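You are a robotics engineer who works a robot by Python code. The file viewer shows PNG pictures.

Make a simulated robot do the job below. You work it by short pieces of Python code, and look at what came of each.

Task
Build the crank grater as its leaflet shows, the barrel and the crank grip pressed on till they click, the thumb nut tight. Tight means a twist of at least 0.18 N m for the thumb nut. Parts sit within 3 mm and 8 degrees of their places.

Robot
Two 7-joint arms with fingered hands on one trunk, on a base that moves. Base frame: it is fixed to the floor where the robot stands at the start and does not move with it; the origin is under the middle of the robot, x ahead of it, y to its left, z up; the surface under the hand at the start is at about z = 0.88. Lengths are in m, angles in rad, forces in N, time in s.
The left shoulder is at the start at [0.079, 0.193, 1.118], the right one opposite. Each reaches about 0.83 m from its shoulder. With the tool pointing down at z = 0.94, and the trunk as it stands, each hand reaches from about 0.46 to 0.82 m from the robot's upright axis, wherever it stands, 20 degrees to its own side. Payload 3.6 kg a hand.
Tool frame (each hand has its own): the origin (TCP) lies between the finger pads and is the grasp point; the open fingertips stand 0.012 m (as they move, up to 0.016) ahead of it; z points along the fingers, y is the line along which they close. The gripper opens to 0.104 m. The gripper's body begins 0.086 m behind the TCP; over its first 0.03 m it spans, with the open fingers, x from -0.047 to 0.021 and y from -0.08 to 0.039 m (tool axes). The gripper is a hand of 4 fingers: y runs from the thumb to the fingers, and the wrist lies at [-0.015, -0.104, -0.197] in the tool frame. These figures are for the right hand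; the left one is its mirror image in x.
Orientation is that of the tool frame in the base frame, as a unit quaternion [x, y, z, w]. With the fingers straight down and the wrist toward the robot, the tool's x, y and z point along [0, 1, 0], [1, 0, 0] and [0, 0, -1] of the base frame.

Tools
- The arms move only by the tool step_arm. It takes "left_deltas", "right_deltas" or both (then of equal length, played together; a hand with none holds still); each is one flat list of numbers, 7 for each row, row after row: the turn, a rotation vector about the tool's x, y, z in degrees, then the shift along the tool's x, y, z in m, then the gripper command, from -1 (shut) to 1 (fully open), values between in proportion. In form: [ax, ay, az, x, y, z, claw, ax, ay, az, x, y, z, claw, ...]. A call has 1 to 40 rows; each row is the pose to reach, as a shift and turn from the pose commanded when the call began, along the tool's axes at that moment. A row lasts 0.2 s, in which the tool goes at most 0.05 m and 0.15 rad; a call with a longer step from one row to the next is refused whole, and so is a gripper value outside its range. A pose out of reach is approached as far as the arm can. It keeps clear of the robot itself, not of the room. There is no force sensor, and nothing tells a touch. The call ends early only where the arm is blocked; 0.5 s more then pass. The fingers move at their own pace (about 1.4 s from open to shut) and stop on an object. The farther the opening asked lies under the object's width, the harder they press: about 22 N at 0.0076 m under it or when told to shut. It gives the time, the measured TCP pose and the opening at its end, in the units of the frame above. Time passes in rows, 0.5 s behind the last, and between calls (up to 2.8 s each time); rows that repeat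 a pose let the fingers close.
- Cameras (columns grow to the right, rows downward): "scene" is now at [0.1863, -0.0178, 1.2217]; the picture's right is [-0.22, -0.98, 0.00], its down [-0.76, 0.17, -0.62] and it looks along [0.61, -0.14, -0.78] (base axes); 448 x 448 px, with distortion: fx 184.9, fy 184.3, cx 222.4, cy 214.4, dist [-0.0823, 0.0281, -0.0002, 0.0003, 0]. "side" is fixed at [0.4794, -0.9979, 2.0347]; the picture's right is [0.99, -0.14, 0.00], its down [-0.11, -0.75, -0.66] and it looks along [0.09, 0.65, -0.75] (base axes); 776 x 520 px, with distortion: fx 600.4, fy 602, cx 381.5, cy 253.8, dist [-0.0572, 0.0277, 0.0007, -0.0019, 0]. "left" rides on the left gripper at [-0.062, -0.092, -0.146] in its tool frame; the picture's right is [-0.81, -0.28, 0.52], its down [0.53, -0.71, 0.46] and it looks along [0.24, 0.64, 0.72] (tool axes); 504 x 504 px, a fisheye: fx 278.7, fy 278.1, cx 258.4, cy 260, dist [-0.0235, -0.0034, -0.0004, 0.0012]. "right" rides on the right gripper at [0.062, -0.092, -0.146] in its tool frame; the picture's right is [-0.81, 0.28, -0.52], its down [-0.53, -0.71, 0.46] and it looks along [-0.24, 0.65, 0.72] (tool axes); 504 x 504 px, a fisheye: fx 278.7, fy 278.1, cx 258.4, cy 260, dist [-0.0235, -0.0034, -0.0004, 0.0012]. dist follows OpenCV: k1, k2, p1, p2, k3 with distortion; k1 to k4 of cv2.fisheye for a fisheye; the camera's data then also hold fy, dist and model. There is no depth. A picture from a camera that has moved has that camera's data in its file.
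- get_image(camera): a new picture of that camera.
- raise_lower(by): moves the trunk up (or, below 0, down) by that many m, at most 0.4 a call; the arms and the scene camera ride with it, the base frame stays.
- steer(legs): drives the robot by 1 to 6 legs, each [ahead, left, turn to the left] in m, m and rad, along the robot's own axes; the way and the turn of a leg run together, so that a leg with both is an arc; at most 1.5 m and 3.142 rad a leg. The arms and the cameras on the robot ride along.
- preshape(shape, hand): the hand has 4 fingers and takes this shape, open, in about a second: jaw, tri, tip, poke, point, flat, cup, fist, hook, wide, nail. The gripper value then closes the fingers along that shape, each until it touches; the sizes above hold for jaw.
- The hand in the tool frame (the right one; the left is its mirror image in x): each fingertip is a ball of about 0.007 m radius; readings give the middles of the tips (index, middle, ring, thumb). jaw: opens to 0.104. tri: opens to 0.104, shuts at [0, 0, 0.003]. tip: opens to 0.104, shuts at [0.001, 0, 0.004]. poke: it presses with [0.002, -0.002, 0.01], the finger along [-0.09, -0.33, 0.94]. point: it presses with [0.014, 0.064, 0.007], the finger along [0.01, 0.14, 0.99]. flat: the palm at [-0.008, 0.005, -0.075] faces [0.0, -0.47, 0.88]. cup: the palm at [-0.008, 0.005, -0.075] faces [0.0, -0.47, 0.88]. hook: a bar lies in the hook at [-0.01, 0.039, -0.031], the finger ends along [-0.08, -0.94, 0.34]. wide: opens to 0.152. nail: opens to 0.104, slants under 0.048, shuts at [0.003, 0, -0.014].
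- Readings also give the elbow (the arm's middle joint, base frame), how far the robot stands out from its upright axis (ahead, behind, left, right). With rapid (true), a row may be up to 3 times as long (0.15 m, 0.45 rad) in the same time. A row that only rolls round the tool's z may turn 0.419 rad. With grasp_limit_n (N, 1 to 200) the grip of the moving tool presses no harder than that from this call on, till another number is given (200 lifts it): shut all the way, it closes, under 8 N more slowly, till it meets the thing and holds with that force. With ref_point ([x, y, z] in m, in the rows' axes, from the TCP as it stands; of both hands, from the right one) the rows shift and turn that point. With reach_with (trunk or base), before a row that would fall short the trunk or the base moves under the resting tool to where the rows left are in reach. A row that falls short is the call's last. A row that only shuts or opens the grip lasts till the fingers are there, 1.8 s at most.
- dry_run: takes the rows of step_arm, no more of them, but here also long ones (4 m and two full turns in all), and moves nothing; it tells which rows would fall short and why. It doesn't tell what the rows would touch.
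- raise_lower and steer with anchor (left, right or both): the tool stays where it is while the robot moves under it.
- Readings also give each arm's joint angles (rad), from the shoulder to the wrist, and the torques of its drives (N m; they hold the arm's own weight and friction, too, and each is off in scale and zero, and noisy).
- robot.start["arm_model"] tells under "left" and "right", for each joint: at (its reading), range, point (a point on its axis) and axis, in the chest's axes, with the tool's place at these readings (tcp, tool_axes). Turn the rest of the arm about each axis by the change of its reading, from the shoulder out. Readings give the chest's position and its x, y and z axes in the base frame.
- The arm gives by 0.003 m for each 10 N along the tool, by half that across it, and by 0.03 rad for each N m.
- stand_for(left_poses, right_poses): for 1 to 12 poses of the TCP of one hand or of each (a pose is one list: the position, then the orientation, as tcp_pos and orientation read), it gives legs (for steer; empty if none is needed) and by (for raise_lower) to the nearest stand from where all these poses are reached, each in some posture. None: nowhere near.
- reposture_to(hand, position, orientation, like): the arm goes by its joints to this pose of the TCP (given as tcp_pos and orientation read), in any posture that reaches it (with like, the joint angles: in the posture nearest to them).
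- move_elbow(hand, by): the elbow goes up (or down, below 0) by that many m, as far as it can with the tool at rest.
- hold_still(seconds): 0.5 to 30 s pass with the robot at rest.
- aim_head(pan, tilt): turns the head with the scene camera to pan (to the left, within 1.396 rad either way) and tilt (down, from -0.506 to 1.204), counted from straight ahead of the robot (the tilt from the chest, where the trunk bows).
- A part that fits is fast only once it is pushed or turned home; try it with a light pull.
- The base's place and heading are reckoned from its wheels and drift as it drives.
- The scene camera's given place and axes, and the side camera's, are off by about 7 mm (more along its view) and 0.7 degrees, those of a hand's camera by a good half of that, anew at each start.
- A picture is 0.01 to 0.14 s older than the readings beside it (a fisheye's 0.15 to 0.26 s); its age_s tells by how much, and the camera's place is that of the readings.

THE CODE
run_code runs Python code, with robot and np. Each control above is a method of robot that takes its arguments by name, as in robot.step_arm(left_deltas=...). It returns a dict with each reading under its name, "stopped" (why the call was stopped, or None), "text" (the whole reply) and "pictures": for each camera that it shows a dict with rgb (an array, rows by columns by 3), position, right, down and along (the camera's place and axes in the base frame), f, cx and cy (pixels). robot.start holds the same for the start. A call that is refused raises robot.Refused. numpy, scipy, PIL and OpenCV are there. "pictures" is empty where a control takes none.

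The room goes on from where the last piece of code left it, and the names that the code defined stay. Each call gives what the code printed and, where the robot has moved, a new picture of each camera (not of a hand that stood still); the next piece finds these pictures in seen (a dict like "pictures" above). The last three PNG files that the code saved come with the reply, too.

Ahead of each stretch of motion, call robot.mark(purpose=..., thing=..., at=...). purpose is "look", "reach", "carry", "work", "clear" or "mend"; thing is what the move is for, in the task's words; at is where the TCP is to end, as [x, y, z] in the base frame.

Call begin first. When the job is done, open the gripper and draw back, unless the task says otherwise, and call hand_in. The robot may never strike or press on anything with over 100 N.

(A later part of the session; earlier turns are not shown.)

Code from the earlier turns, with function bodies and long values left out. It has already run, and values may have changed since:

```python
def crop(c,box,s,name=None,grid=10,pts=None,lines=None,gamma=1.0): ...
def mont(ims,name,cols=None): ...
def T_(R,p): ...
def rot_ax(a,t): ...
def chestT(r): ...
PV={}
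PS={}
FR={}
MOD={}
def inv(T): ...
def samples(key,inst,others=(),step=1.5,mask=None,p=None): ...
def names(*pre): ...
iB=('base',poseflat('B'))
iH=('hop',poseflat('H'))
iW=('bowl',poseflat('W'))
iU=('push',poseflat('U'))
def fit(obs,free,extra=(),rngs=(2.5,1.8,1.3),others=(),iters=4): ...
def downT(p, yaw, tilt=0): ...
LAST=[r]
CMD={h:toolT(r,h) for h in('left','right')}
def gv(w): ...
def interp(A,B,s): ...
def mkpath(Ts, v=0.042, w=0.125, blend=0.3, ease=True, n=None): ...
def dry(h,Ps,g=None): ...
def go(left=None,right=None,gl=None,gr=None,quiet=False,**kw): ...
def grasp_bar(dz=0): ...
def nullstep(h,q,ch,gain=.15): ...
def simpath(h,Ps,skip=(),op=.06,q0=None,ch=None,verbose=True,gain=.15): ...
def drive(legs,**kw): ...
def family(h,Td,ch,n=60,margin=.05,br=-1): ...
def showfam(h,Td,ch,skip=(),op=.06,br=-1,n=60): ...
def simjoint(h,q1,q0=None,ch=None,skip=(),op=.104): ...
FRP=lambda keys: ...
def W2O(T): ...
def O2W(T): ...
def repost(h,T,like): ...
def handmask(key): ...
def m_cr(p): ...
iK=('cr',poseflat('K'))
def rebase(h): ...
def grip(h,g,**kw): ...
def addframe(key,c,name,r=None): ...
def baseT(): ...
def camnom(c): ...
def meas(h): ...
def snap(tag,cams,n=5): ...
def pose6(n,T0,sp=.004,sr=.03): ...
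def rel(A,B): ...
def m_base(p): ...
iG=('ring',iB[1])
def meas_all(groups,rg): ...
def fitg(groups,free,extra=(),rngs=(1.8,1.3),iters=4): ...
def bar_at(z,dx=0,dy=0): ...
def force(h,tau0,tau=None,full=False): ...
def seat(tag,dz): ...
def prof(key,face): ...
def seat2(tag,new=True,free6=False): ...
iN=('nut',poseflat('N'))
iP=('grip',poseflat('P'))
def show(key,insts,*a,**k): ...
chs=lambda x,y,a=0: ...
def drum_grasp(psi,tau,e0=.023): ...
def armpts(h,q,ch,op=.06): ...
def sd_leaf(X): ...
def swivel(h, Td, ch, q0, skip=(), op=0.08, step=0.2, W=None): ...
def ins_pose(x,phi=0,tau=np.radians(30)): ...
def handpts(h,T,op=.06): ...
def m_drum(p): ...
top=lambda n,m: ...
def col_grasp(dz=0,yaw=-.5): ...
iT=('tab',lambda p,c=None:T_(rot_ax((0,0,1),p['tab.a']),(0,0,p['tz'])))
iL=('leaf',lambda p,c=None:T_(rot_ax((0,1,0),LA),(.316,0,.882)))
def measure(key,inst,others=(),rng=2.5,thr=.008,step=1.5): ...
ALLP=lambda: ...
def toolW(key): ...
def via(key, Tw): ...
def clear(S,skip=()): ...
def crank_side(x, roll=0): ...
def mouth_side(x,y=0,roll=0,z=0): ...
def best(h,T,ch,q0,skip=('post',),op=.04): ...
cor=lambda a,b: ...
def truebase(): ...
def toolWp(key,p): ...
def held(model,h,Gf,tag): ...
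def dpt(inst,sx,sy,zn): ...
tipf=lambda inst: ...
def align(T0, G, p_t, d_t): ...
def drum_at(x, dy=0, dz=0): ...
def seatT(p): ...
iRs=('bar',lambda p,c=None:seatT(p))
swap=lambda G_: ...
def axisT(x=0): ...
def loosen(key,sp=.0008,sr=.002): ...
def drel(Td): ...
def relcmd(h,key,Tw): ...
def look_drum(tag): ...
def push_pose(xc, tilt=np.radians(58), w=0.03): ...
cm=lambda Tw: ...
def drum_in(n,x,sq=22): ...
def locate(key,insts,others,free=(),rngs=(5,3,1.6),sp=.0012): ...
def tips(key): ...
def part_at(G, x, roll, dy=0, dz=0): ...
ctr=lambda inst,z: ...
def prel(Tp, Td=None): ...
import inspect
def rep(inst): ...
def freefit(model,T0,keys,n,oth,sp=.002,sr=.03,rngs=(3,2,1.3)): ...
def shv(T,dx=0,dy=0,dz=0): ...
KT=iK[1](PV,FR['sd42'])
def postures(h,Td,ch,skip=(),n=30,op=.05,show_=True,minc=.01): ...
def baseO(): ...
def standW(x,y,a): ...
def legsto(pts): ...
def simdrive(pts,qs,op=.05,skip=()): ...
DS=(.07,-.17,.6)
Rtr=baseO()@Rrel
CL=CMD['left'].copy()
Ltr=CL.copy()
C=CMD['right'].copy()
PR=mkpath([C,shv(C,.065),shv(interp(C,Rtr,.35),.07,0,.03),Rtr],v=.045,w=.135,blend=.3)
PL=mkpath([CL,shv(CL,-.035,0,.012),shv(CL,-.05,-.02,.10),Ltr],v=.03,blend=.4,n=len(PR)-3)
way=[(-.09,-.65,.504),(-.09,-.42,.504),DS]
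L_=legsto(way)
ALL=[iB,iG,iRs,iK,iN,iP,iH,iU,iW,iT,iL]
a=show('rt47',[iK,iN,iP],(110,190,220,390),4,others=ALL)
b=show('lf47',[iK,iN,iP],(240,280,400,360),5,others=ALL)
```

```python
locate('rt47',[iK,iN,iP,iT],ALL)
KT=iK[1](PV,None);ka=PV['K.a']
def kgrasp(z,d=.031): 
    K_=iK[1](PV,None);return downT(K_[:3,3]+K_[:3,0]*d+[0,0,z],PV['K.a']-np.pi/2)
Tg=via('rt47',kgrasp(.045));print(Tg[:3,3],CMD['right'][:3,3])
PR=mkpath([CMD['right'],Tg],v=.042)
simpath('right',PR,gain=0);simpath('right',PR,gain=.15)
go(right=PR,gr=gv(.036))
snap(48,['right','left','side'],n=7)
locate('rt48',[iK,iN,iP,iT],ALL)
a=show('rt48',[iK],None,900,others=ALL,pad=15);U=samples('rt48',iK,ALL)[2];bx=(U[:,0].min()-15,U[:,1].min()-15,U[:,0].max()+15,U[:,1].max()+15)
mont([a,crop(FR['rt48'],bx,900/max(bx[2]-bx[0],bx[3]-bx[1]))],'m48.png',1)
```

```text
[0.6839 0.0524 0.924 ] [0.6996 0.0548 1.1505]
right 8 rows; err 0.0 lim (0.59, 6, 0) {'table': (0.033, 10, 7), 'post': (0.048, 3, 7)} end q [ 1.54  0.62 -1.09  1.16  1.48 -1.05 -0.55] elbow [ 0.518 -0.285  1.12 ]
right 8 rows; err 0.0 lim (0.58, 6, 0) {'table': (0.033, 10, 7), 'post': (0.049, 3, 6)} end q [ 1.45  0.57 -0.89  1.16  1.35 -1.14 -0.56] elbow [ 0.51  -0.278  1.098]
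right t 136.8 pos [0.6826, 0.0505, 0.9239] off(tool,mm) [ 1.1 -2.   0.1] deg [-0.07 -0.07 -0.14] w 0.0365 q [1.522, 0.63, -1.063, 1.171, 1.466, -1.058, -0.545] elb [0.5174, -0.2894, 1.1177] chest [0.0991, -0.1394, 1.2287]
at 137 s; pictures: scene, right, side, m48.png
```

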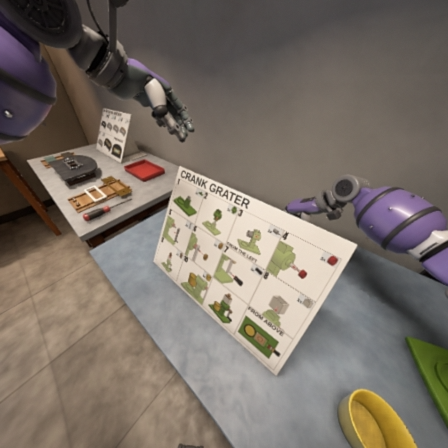

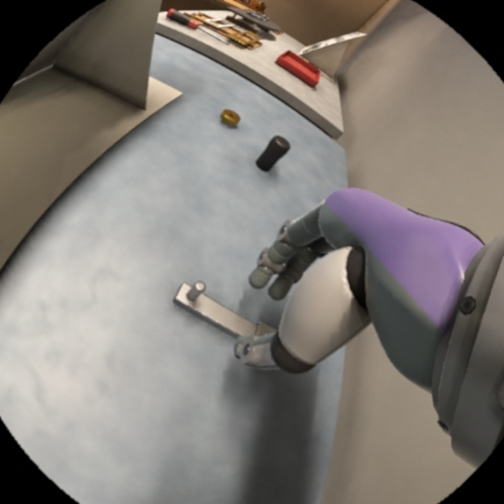

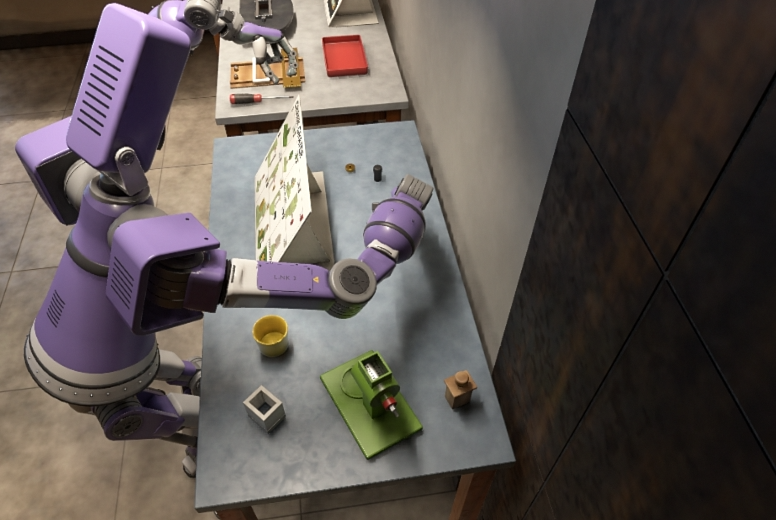

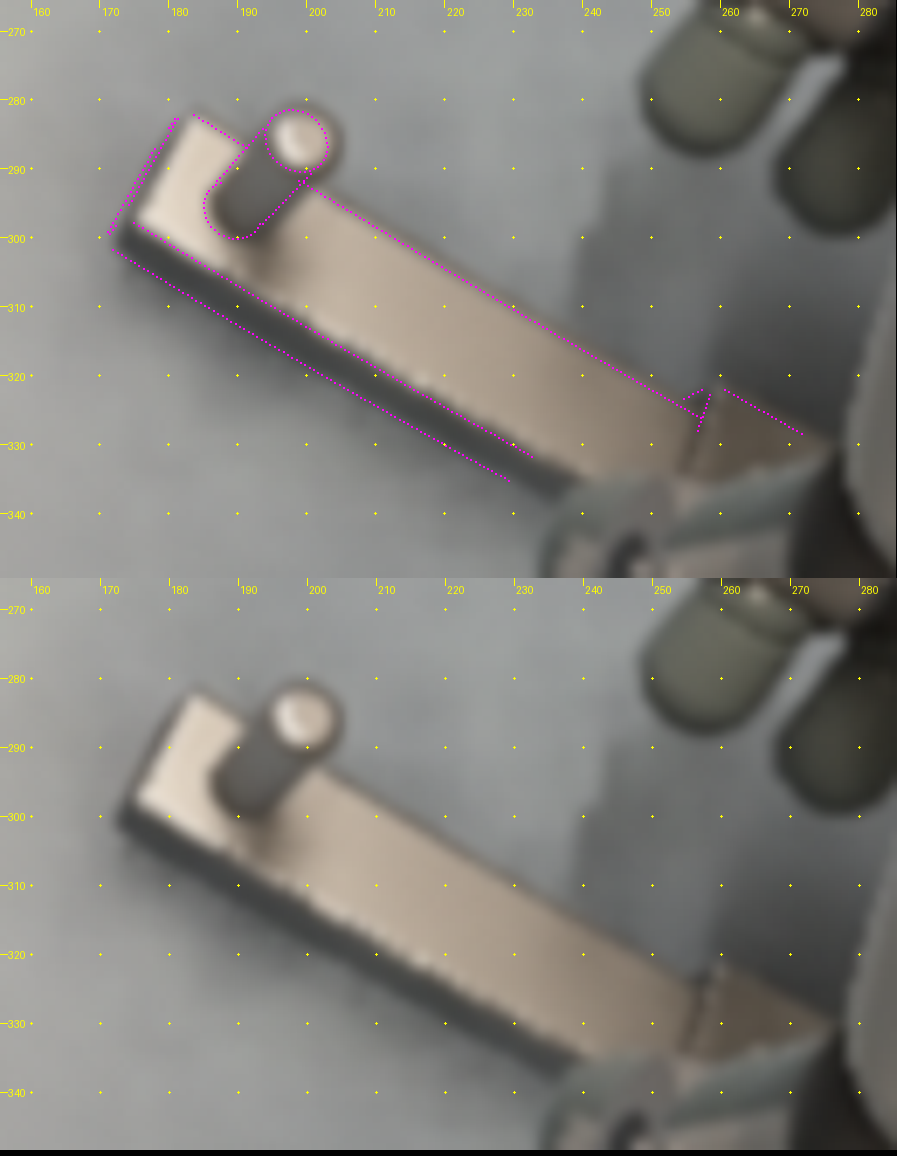

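```python
print([k for k in FR if FR[k]['name']=='right'])
crn=[n for n in PV if n.startswith('cr.')];print({n:PS[n] for n in crn})
for n in crn: PS[n]=(PV[n],.0008)
sg,M=fit([('rt48',iK),('rt47',iK),('rt48',iN),('rt48',iP),('rt47',iN),('rt47',iP),('rt48',iT),('rt47',iT),('sd47',iK),('sd46',iK)],crn+names('K')+names('rt48')+names('rt47'),rngs=(2.5,1.8,1.3),others=ALL)
print({k:(round(PV[k],4),round(sg[k],4)) for k in crn+names('K')})
print('tool in crank frame',(inv(iK[1](PV,None))@toolW('rt48')).round(4));print(LAST[0]['right_fingertips'])
a=show('rt48',[iK],bx,900,others=ALL,pad=15);b=show('rt48',[iN,iP],(210,100,300,180),10,others=ALL);c=crop(FR['rt48'],(210,100,300,180),10,gamma=.6)
mont([a,c,show('rt47',[iK],None,800,others=ALL),b],'m48b.png',2)
```

```text
['rt0', 'rt2', 'rt3', 'rt4', 'rt5', 'rt6', 'rt7', 'rt8', 'rt9', 'rt10', 'rt11', 'rt12', 'rt13', 'rt14', 'rt15', 'rt16', 'rt17', 'rt18', 'rt19', 'rt20', 'rt21', 'rt22', 'rt23', 'rt24', 'rt25', 'rt28', 'rt29', 'rt30', 'rt31', 'rt32', 'rt33', 'rt34', 'rt35', 'rt36', 'rt37', 'rt38', 'rt39', 'rt40', 'rt41', 'rt42', 'rt43', 'rt44', 'rt45', 'rt46', 'rt47', 'rt48']
{'cr.hx': (0.0105, 0.002), 'cr.hy': (0.0105, 0.002), 'cr.hh': (0.009, 0.002), 'cr.sq': (0.004, 0.002), 'cr.L': (0.078, 0.002), 'cr.w': (0.007, 0.002), 'cr.h': (0.006, 0.002), 'cr.pl': (0.07, 0.002), 'cr.pr': (0.003, 0.002), 'cr.ph': (0.028, 0.002)}
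{'cr.hx': (np.float64(0.0114), np.float64(0.0004)), 'cr.hy': (np.float64(0.0119), np.float64(0.0004)), 'cr.hh': (np.float64(0.0097), np.float64(0.0006)), 'cr.sq': (np.float64(0.0043), np.float64(0.0006)), 'cr.L': (np.float64(0.0796), np.float64(0.0006)), 'cr.w': (np.float64(0.0073), np.float64(0.0001)), 'cr.h': (np.float64(0.0089), np.float64(0.0004)), 'cr.pl': (np.float64(0.0701), np.float64(0.0004)), 'cr.pr': (np.float64(0.0029), np.float64(0.0002)), 'cr.ph': (np.float64(0.0287), np.float64(0.0006)), 'K.x': (np.float64(0.714), np.float64(0.0004)), 'K.y': (np.float64(0.0436), np.float64(0.0004)), 'K.a': (np.float64(3.0816), np.float64(0.0052))}
tool in crank frame [[ 1.     -0.007  -0.002   0.0305]
 [-0.007  -1.     -0.0009  0.0017]
 [-0.002   0.0009 -1.      0.0457]
 [ 0.      0.      0.      1.    ]]
[[0.0092, 0.0248, 0.0029], [-0.0094, 0.0253, 0.0037], [-0.0252, -0.0064, -0.0544], [0.0005, -0.0253, 0.003]]
at 137 s; pictures: m48b.png
```

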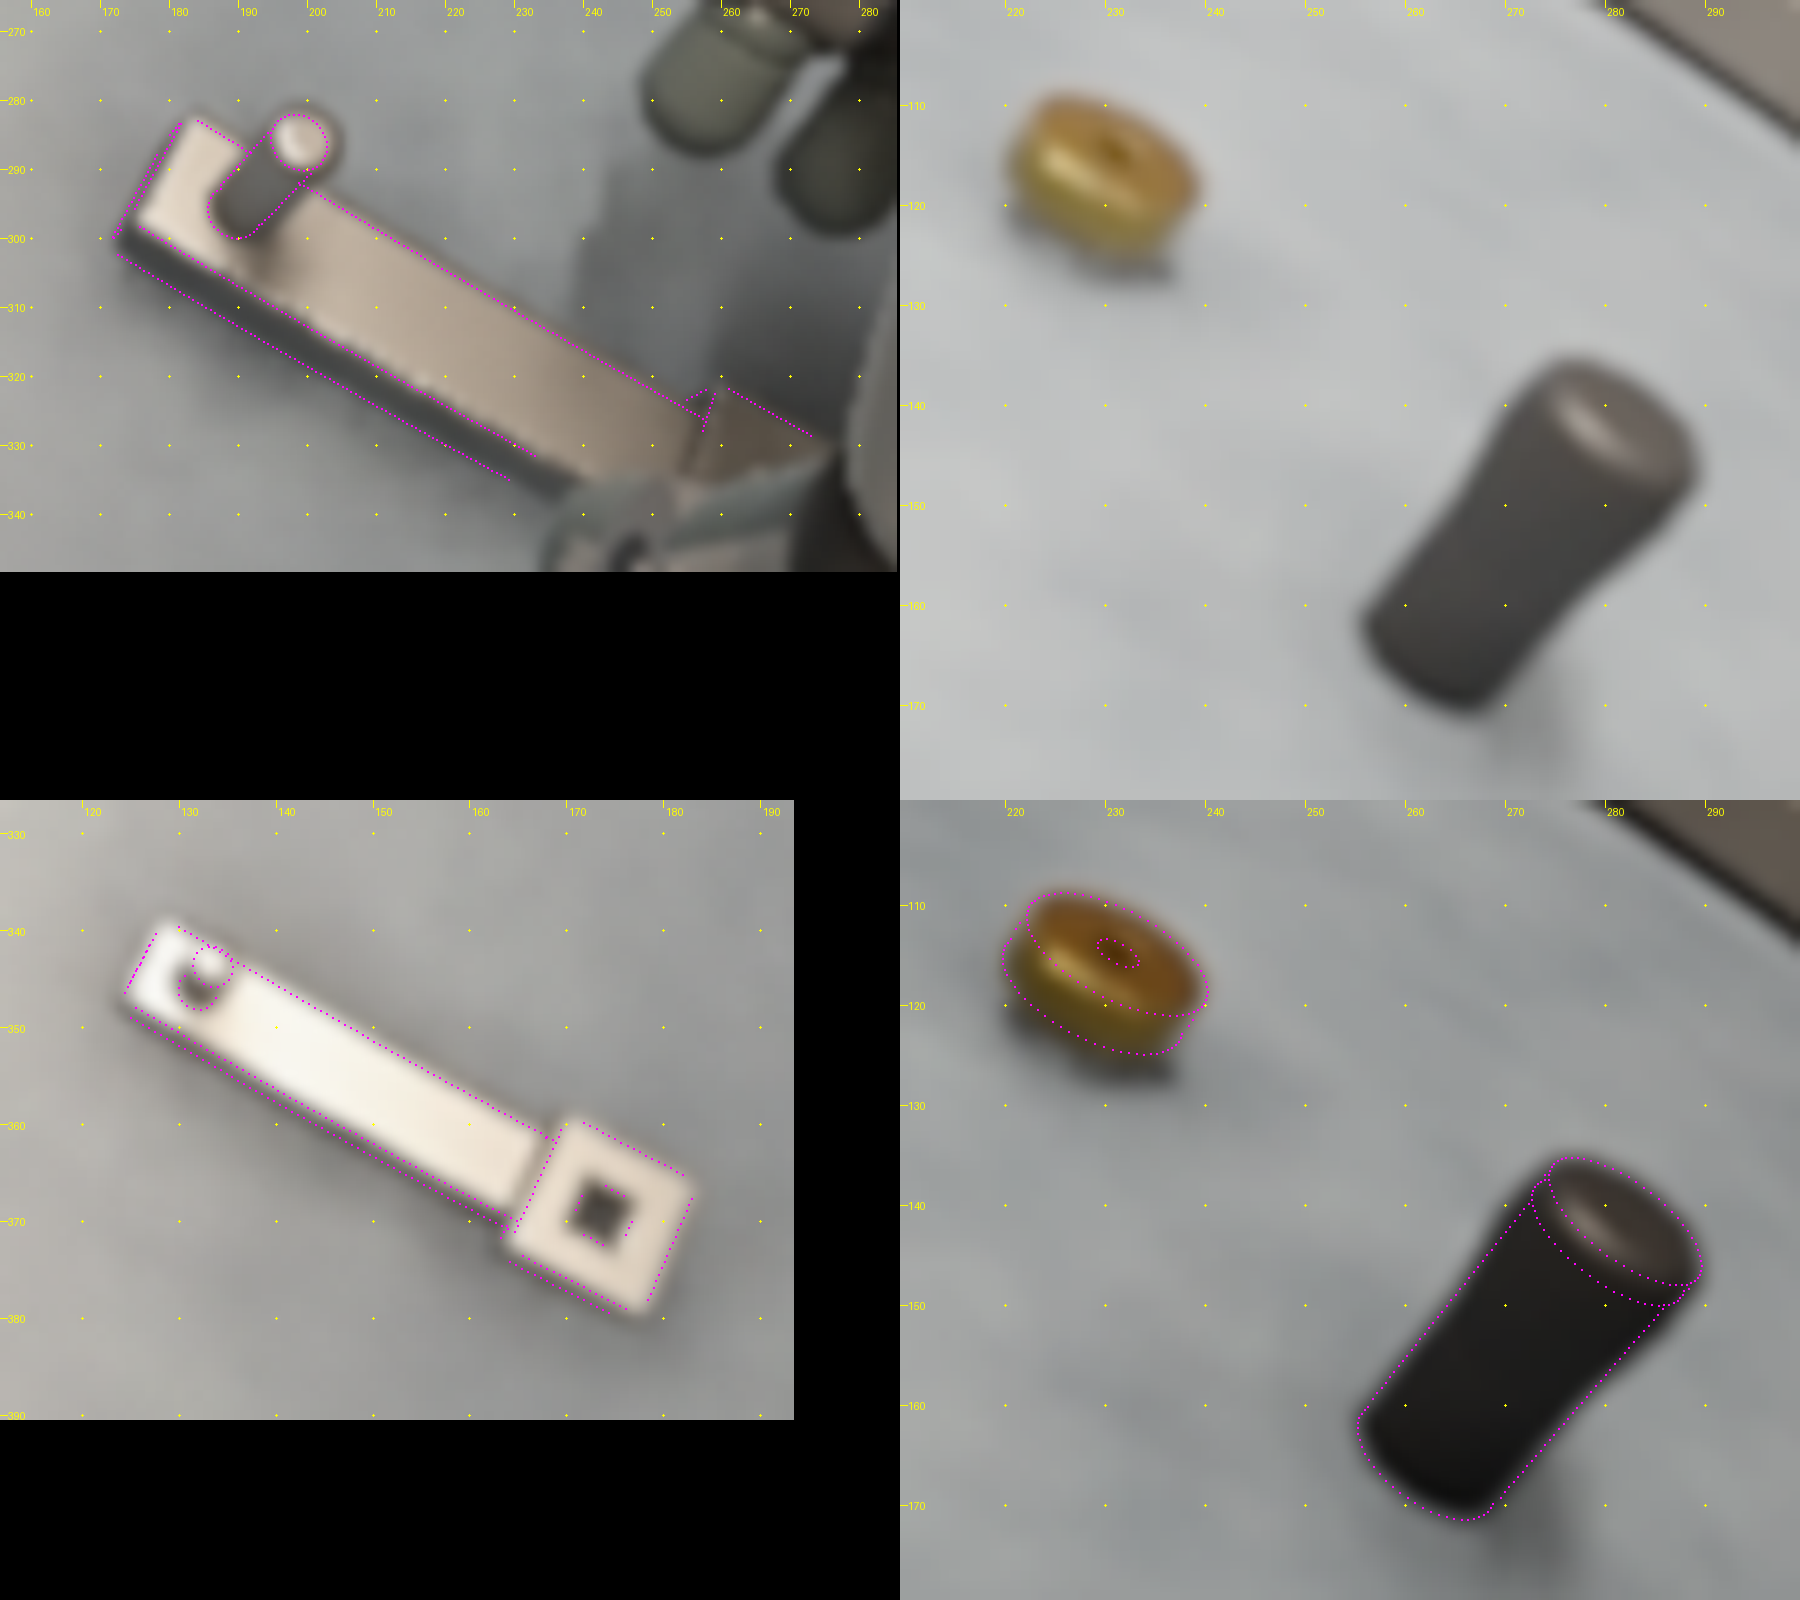

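```python
tau0=np.array(LAST[0]['right_joint torques'])
Tg=relcmd('right','rt48',kgrasp(.009,.030))
PR=[interp(CMD['right'],Tg,s) for s in(.35,.7,.9,1)]
go(right=PR,gr=gv(.030));print(force('right',tau0),LAST[0]['right_fingertips'])
snap(49,['right'],n=5)
locate('rt49',[iK,iN,iP,iT],ALL)
print('tool in crank frame',(inv(iK[1](PV,None))@toolW('rt49')).round(4))
print('by readings',(inv(iK[1](PV,None))@toolW('rt48')@inv(FR['rt48']['tool']['right'])@FR['rt49']['tool']['right'])[:3,3].round(4))
show('rt49',[iK],(150,240,310,380),7,'m49.png',others=ALL)
```

```text
right t 138.1 pos [0.6845, 0.0553, 0.8915] off(tool,mm) [ 0.1  1.3 -4.2] deg [-0.35 -0.06 -0.2 ] w 0.0295 q [1.494, 0.588, -1.093, 1.086, 1.491, -0.995, -0.616] elb [0.5135, -0.277, 1.1069] chest [0.0988, -0.1402, 1.2292]
[ 0.06 -0.75 -7.02  0.2   0.12  0.22] [[0.0079, 0.021, 0.0043], [-0.0085, 0.0213, 0.0042], [-0.0252, -0.0064, -0.0544], [0.0004, -0.0211, 0.0033]]
tool in crank frame [[ 1.      0.0015 -0.0003  0.0308]
 [ 0.0015 -1.     -0.0033 -0.0036]
 [-0.0003  0.0033 -1.      0.0119]
 [ 0.      0.      0.      1.    ]]
by readings [ 0.0308 -0.0048  0.0132]
at 138 s; pictures: scene, right, side, m49.png
```

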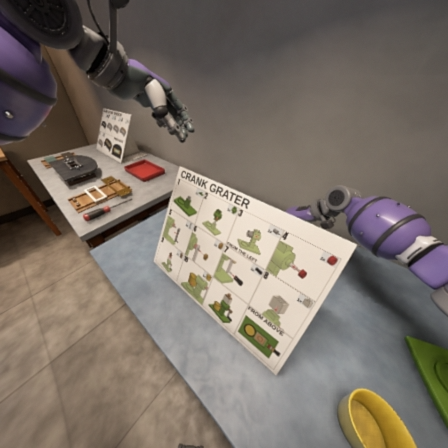

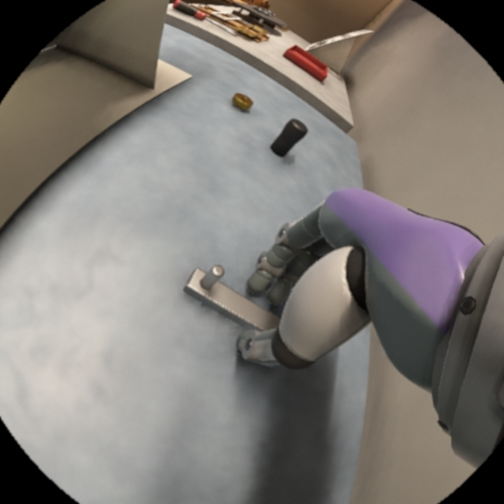

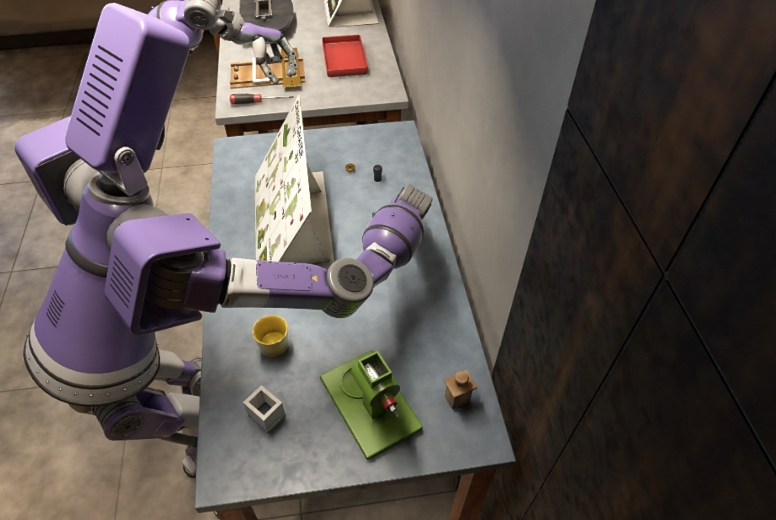

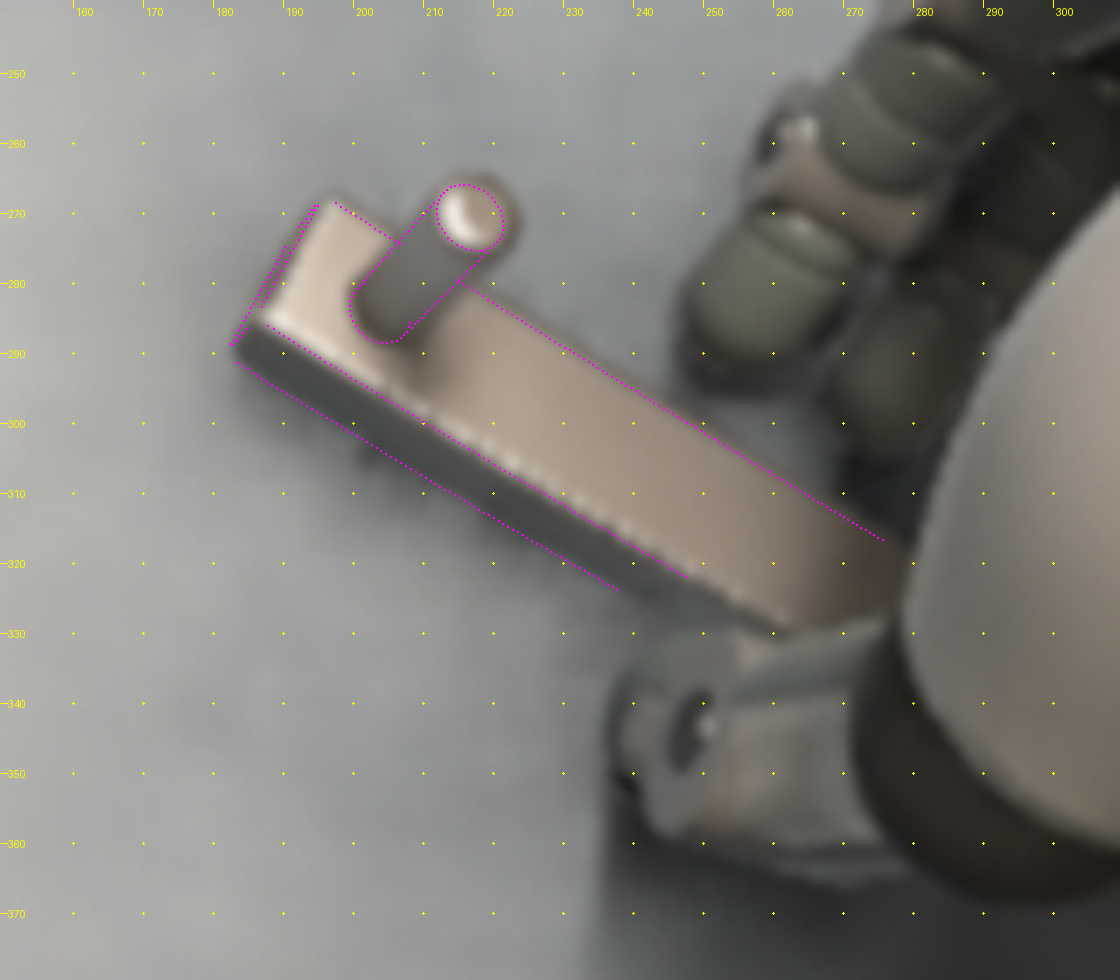

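```python
T1=CMD['right']@T_(rot_ax((1,0,0),-np.radians(1.5)),(0,-.0015,-.001))
go(right=[T1],gr=gv(.022),quiet=True,grasp_limit_n=12)
grip('right',-1);print(force('right',tau0),LAST[0]['right_fingertips'])
snap(50,['right'],n=5)
crop(FR['rt50'],(150,240,310,380),7,'m50.png')
```

```text
right t 139.5 pos [0.6849, 0.0527, 0.8903] off(tool,mm) [-0.5  0.3 -2. ] deg [ 0.02  0.21 -0.2 ] w 0.0186 q [1.477, 0.604, -1.079, 1.098, 1.506, -0.984, -0.634] elb [0.5108, -0.2833, 1.1034] chest [0.0989, -0.1403, 1.2291]
[-0.19  0.34 -3.28  0.06  0.06  0.07] [[0.0073, 0.0135, 0.0027], [-0.0086, 0.0139, 0.0034], [-0.0256, -0.0063, -0.0641], [0.0011, -0.0132, 0.0024]]
at 139 s; pictures: scene, right, side, m50.png
```

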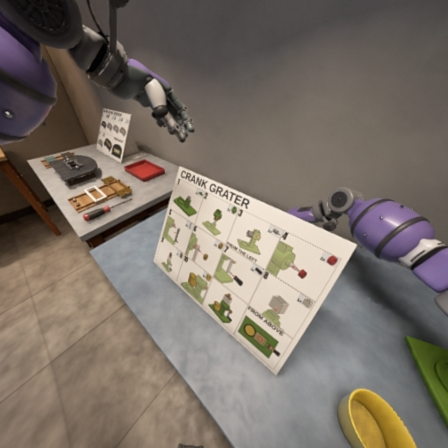

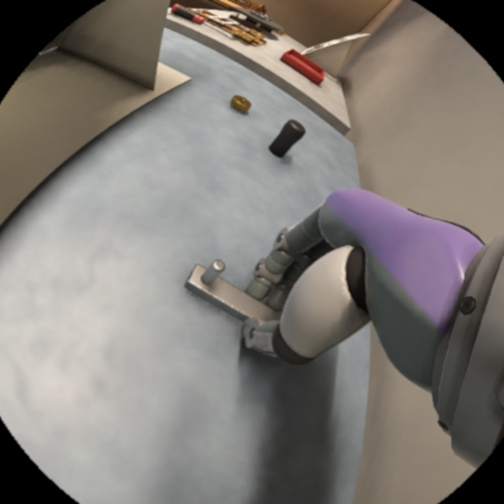

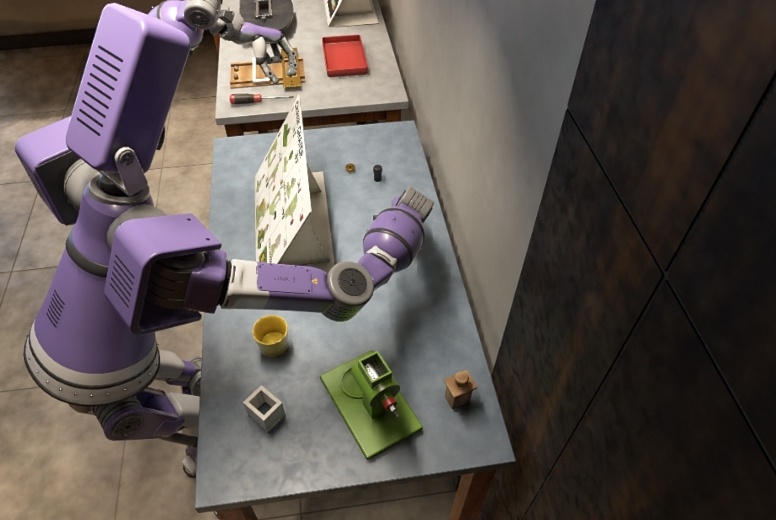

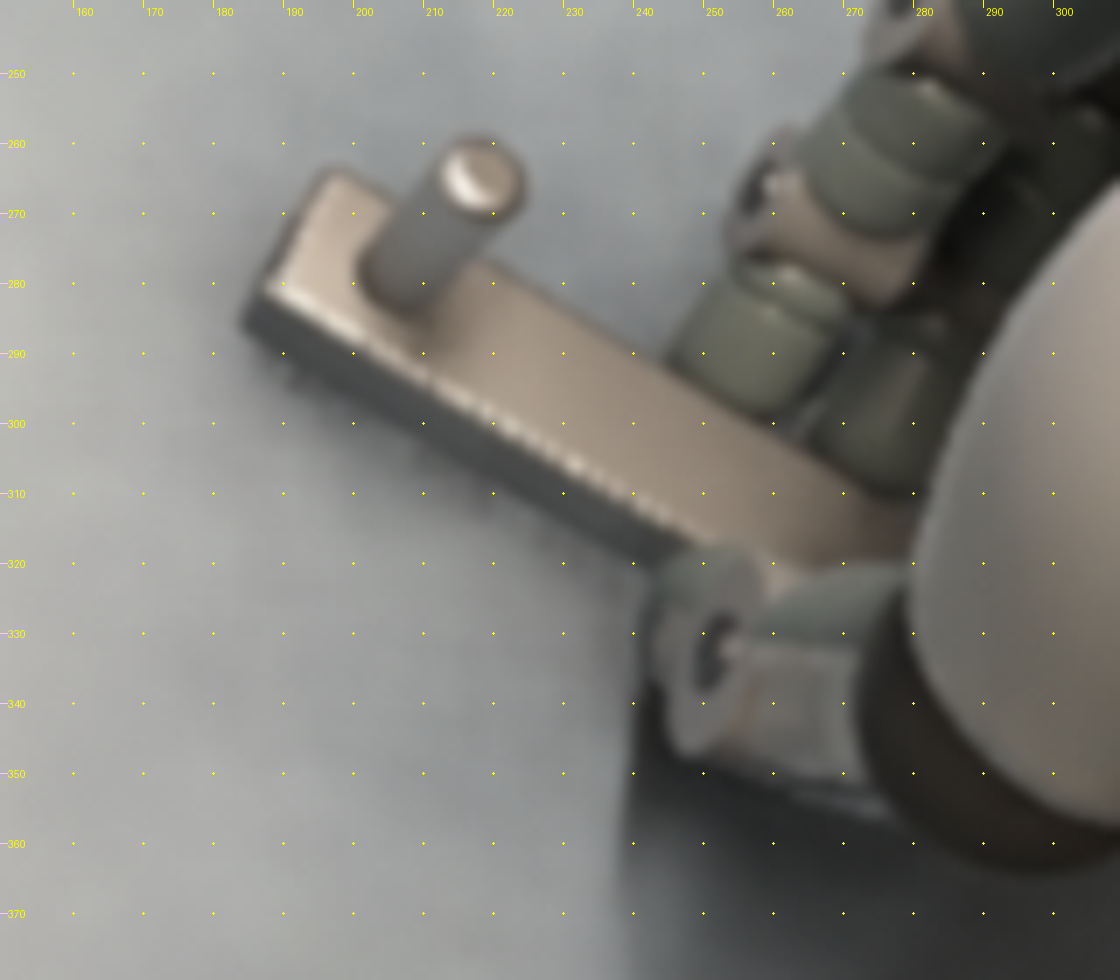

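```python
robot.mark(purpose='carry',thing='crank',at=[float(v) for v in W2O(axisT(.075))[:3,3]])
C=CMD['right'].copy()
def up(T,dz): T=T.copy();T[2,3]+=dz;return T
go(right=[up(C,d) for d in(.004,.010,.018,.025)]);print(LAST[0]['right_fingertips'])
snap(51,['right'],n=5)
mont([crop(FR['rt50'],(170,245,300,360),6),crop(FR['rt51'],(170,245,300,360),6)],'m51.png')
```

```text
right t 140.7 pos [0.6847, 0.052, 0.9132] off(tool,mm) [-0.4 -0.5  0.1] deg [ 0.02  0.21 -0.08] w 0.0158 q [1.504, 0.621, -1.07, 1.138, 1.499, -1.019, -0.593] elb [0.517, -0.2855, 1.1135] chest [0.0993, -0.14, 1.2291]
[[0.0083, 0.0134, 0.0033], [-0.0094, 0.0129, 0.0043], [-0.0253, -0.004, -0.0654], [0.0011, -0.0132, 0.0024]]
at 141 s; pictures: scene, right, side, m51.png
```

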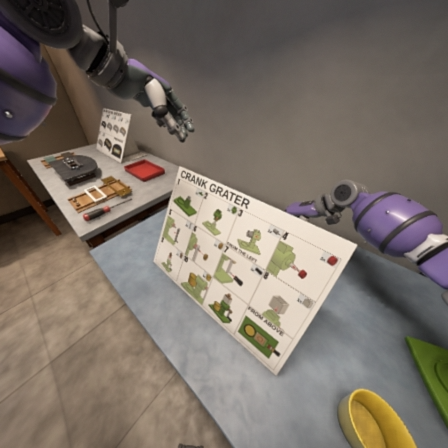

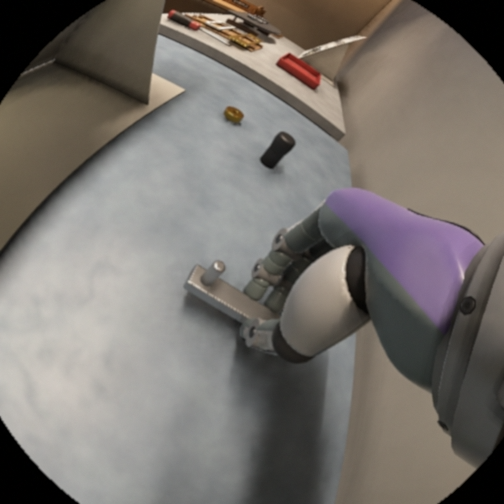

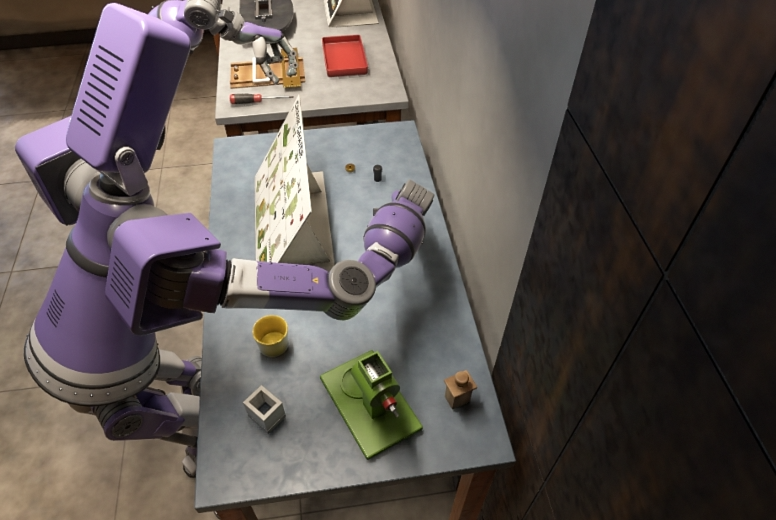

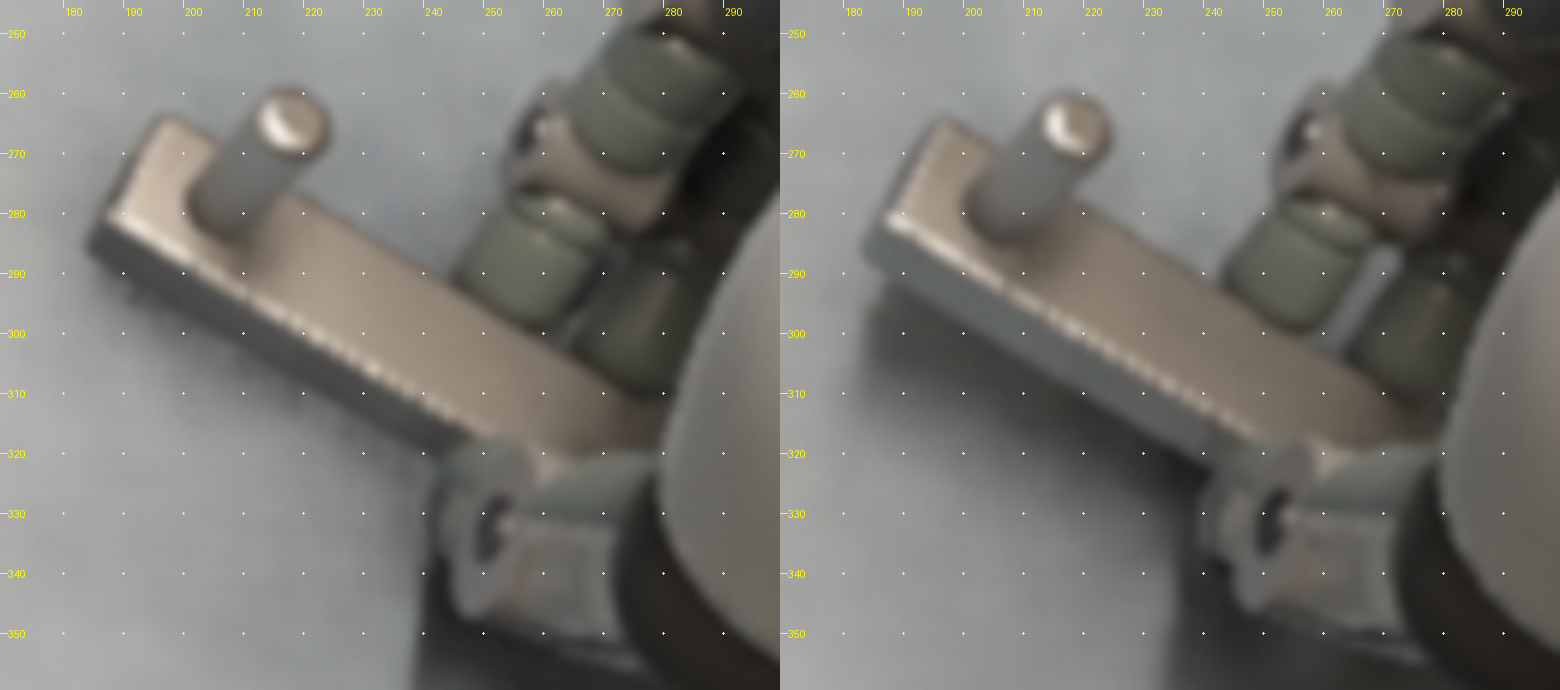

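```python
locate('rt51',[iN,iP,iT],ALL)
G0_=T_(np.diag([1.,-1,-1]),(-.0305,0,.0112))@np.eye(4);G0_[:3,:3]=rot_ax((1,0,0),np.radians(1.5))@G0_[:3,:3]
G51=pose6('G51',G0_,(.002,.002,.001),(.02,.02,.04));iK51=held('cr','right',G51,51)
sg,M=fit([('rt51',iK51)],names('G51'),rngs=(4,2.5,1.5),others=[iK51]);print(G51(PV).round(4),{k:round(v,4) for k,v in sg.items()})
show('rt51',[iK51],(170,245,300,360),7,'m51b.png')
def crank_at(G,x,ang,dy=0,dz=0):
    # tool pose that puts the crank's inner face at x on the axis, its bar turned ang from straight up toward the far side
    A=axisT(x)@T_(np.eye(3),(0,dy,dz));a,n,u=A[:3,0],A[:3,1],A[:3,2];d=u*np.cos(ang)+n*np.sin(ang)
    return T_(np.array([d,np.cross(a,d),a]).T,A[:3,3])@inv(G)
AS=(.07,-.83,.5);AN=np.radians(68);Gk=G51(PV)
Tw=crank_at(Gk,.15,AN);Tw[2,3]=1.23;Rtr=baseO()@inv(standW(*AS))@Tw
C=CMD['right'].copy()
PR=mkpath([C,up(C,.08),up(interp(C,Rtr,.55),.06),Rtr],v=.04,w=.11,blend=.4)
qr=simpath('right',PR,gain=0);simpath('right',PR,gain=.15);dry('right',PR)
way=[(-.09,-.42,.5),(-.09,-.66,.5),AS];ql=np.array(LAST[0]['left_joint angles'])
simdrive(way,{'left':ql,'right':qr});print(legsto(way))
ch=W2O(standW(*AS)@inv(baseO())@chestT(LAST[0]))
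for an in(68,90,120,158):
    dn=[W2O(T) for T in mkpath([Tw,crank_at(Gk,.15,AN),crank_at(Gk,.063,AN),crank_at(Gk,.063,np.radians(an))])]
    simpath('right',dn,q0=qr,ch=ch,gain=0,skip=('post',))
Lw=standW(*AS)@inv(baseO())@CMD['left'];dl=[W2O(T) for T in mkpath([Lw,up(push_pose(-.09),.05),push_pose(-.042)])]
simpath('left',dl,q0=ql,ch=ch,gain=0,skip=('post',))
```

```text
[[ 0.9998 -0.0109 -0.0139 -0.0293]
 [-0.0104 -0.9994  0.0327 -0.0019]
 [-0.0142 -0.0326 -0.9994  0.0108]
 [ 0.      0.      0.      1.    ]] {'G51.r0': np.float64(0.0131), 'G51.t0': np.float64(0.0004), 'G51.r1': np.float64(0.0121), 'G51.t1': np.float64(0.0007), 'G51.r2': np.float64(0.0112), 'G51.t2': np.float64(0.0009)}
right 27 rows; err 0.0 lim (0.59, 6, 13) {'table': (0.04, 10, 0), 'post': (0.045, 3, 0)} end q [ 1.82  0.66 -0.95  1.39  1.8  -1.21  2.17] elbow [ 0.534 -0.29   1.197]
right 27 rows; err 0.0 lim (0.45, 6, 15) {'table': (0.04, 10, 0), 'post': (0.045, 3, 0)} end q [ 1.64  0.51 -0.58  1.39  1.54 -1.44  2.2 ] elbow [ 0.525 -0.254  1.152]
dry: every row is in reach
legs 0.291 {('right', 'leaf'): (0.049, 10, [-0.07, -0.39, 0.51])}
[[-0.263, -0.1226, -0.1026], [-0.1151, -0.2106, 0.0], [0.0589, -0.2259, 0.0]]
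right 9 rows; err 0.0 lim (0.82, 6, 0) {} end q [ 1.49  0.49 -1.08  1.32  1.62 -0.85  2.04] elbow [ 0.488 -0.946  1.099]
right 12 rows; err 0.0 lim (0.78, 2, 11) {} end q [ 1.55  0.38 -1.06  1.04  1.84 -1.13  2.09] elbow [ 0.489 -0.908  1.111]
right 16 rows; err 0.0013 lim (0.16, 4, 15) {} end q [ 1.72  0.03 -1.05  0.19  2.04 -1.6   2.01] elbow [ 0.463 -0.801  1.155]
right 21 rows; err 0.0497 lim (0.18, 6, 20) {} end q [ 1.54  0.13 -0.78  0.47  2.07 -1.83  2.67] elbow [ 0.467 -0.84   1.106]
left 9 rows; err 0.0 lim (0.6, 6, 0) {} end q [ 1.52  0.86 -1.04  1.6   1.21 -0.94  0.88] elbow [ 0.098 -0.325  1.136]
at 141 s; pictures: scene, side, m51b.png
```

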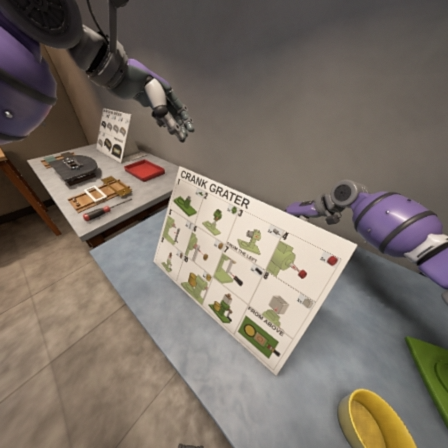

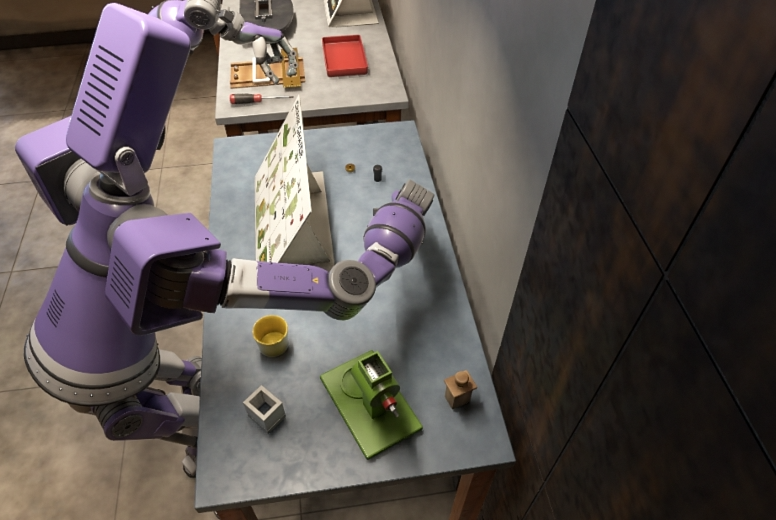

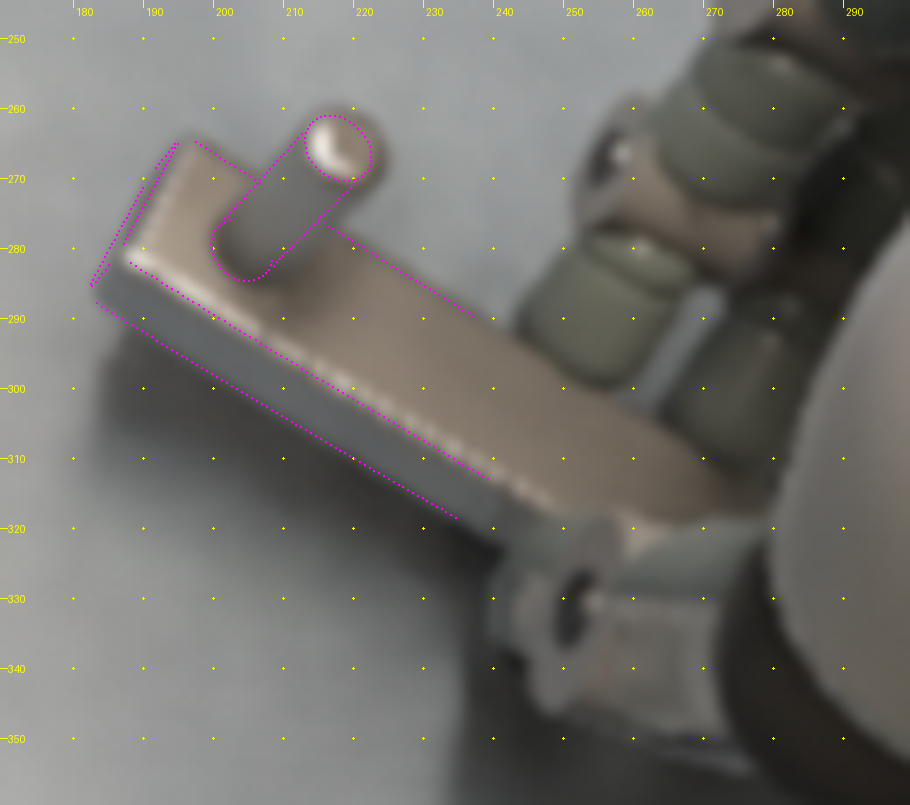

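```python
Tw[2,3]=1.25;Rtr=baseO()@inv(standW(*AS))@Tw
PR=mkpath([C,up(C,.08),up(interp(C,Rtr,.55),.06),Rtr],v=.04,w=.12,blend=.4)
go(right=PR);print(LAST[0]['right_fingertips'])
snap(52,['right','left'],n=7)
qr=np.array(LAST[0]['right_joint angles']);simdrive(way,{'left':ql,'right':qr})
iK52=held('cr','right',G51,52)
mont([crop(FR['rt52'],(170,245,300,360),6),show('lf52',[iK52],None,700,pad=25)],'m52.png')
```

```text
right t 146.1 pos [0.6111, 0.1391, 1.2509] off(tool,mm) [ 0.4 -0.8 -0.9] deg [0.23 0.15 0.15] w 0.0145 q [1.873, 0.667, -0.967, 1.37, 1.834, -1.232, 2.19] elb [0.5343, -0.2904, 1.2101] chest [0.1005, -0.1393, 1.2283]
[[0.0077, 0.0131, 0.0046], [-0.0092, 0.0133, 0.0036], [-0.0253, -0.004, -0.0654], [-0.0002, -0.0127, 0.0019]]
legs 0.291 {('right', 'leaf'): (0.067, 14, [-0.04, -0.35, 0.53])}
at 146 s; pictures: scene, right, side, m52.png
```

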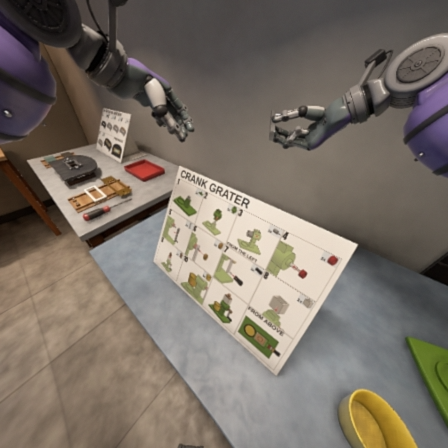

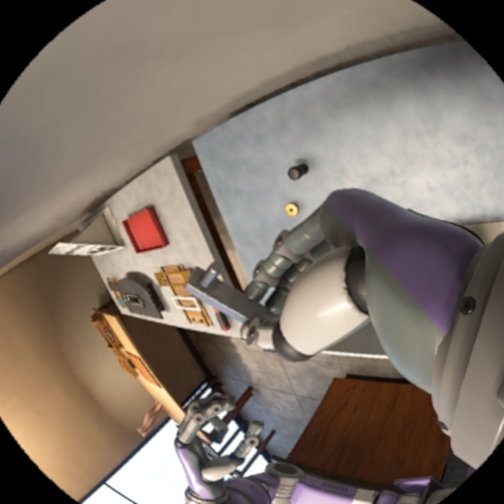

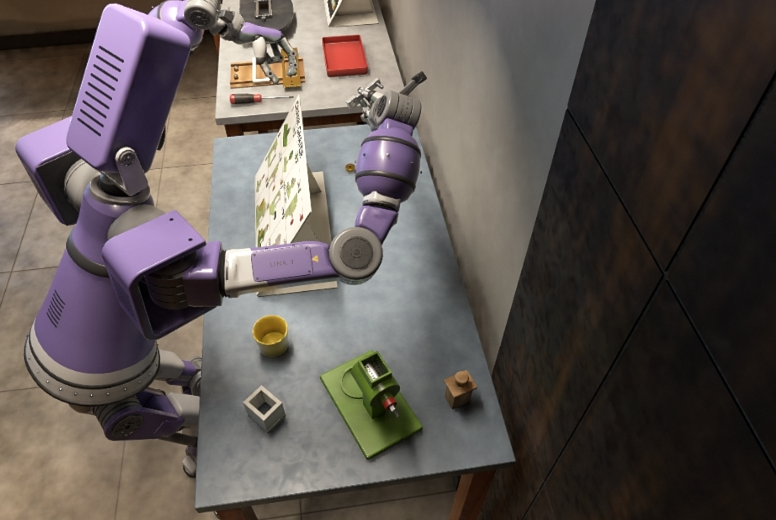

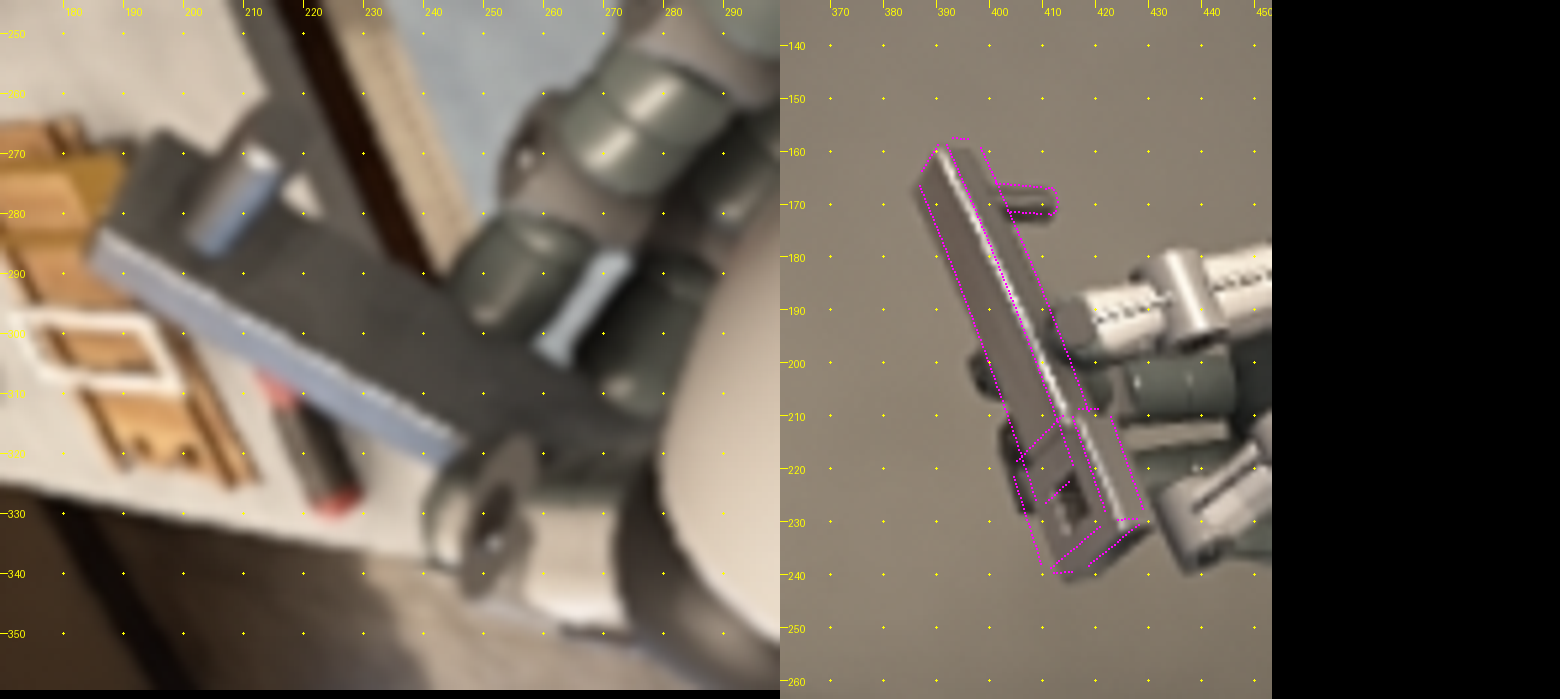

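```python
way=[(-.09,-.425,.5),(-.09,-.67,.5),(.07,-.84,.5)];L_=legsto(way);print(L_)
drive(L_)
snap(53,['scene','side','right','left'])
print(truebase());print(LAST[0]['right_fingertips'])
```

```text
[[-0.2656, -0.1269, -0.1026], [-0.1175, -0.215, 0.0], [0.0589, -0.2259, 0.0]]
t 152.2 stopped None base [0.0626, -0.801, 0.491] chest [0.0991, -0.7847, 1.2292]
  left [0.4741, -0.4325, 1.2488] [0.481, 0.834, -0.136, 0.231] w 0.0309 q [1.962, 0.881, -0.904, 1.796, 1.442, -1.44, 1.11] elb [0.1115, -0.3029, 1.2344]
  right [0.6352, -0.5612, 1.2497] [-0.666, -0.25, -0.002, 0.703] w 0.0149 q [1.871, 0.667, -0.965, 1.372, 1.834, -1.232, 2.189] elb [0.5152, -0.9758, 1.2089]
(np.float64(0.07250209899208734), np.float64(-0.8166958512098029), np.float64(0.5036104416692201))
[[0.0077, 0.0131, 0.0046], [-0.0079, 0.0145, 0.0027], [-0.0253, -0.004, -0.0654], [0.0016, -0.0122, 0.0032]]
at 152 s; pictures: scene, right, left, side
```

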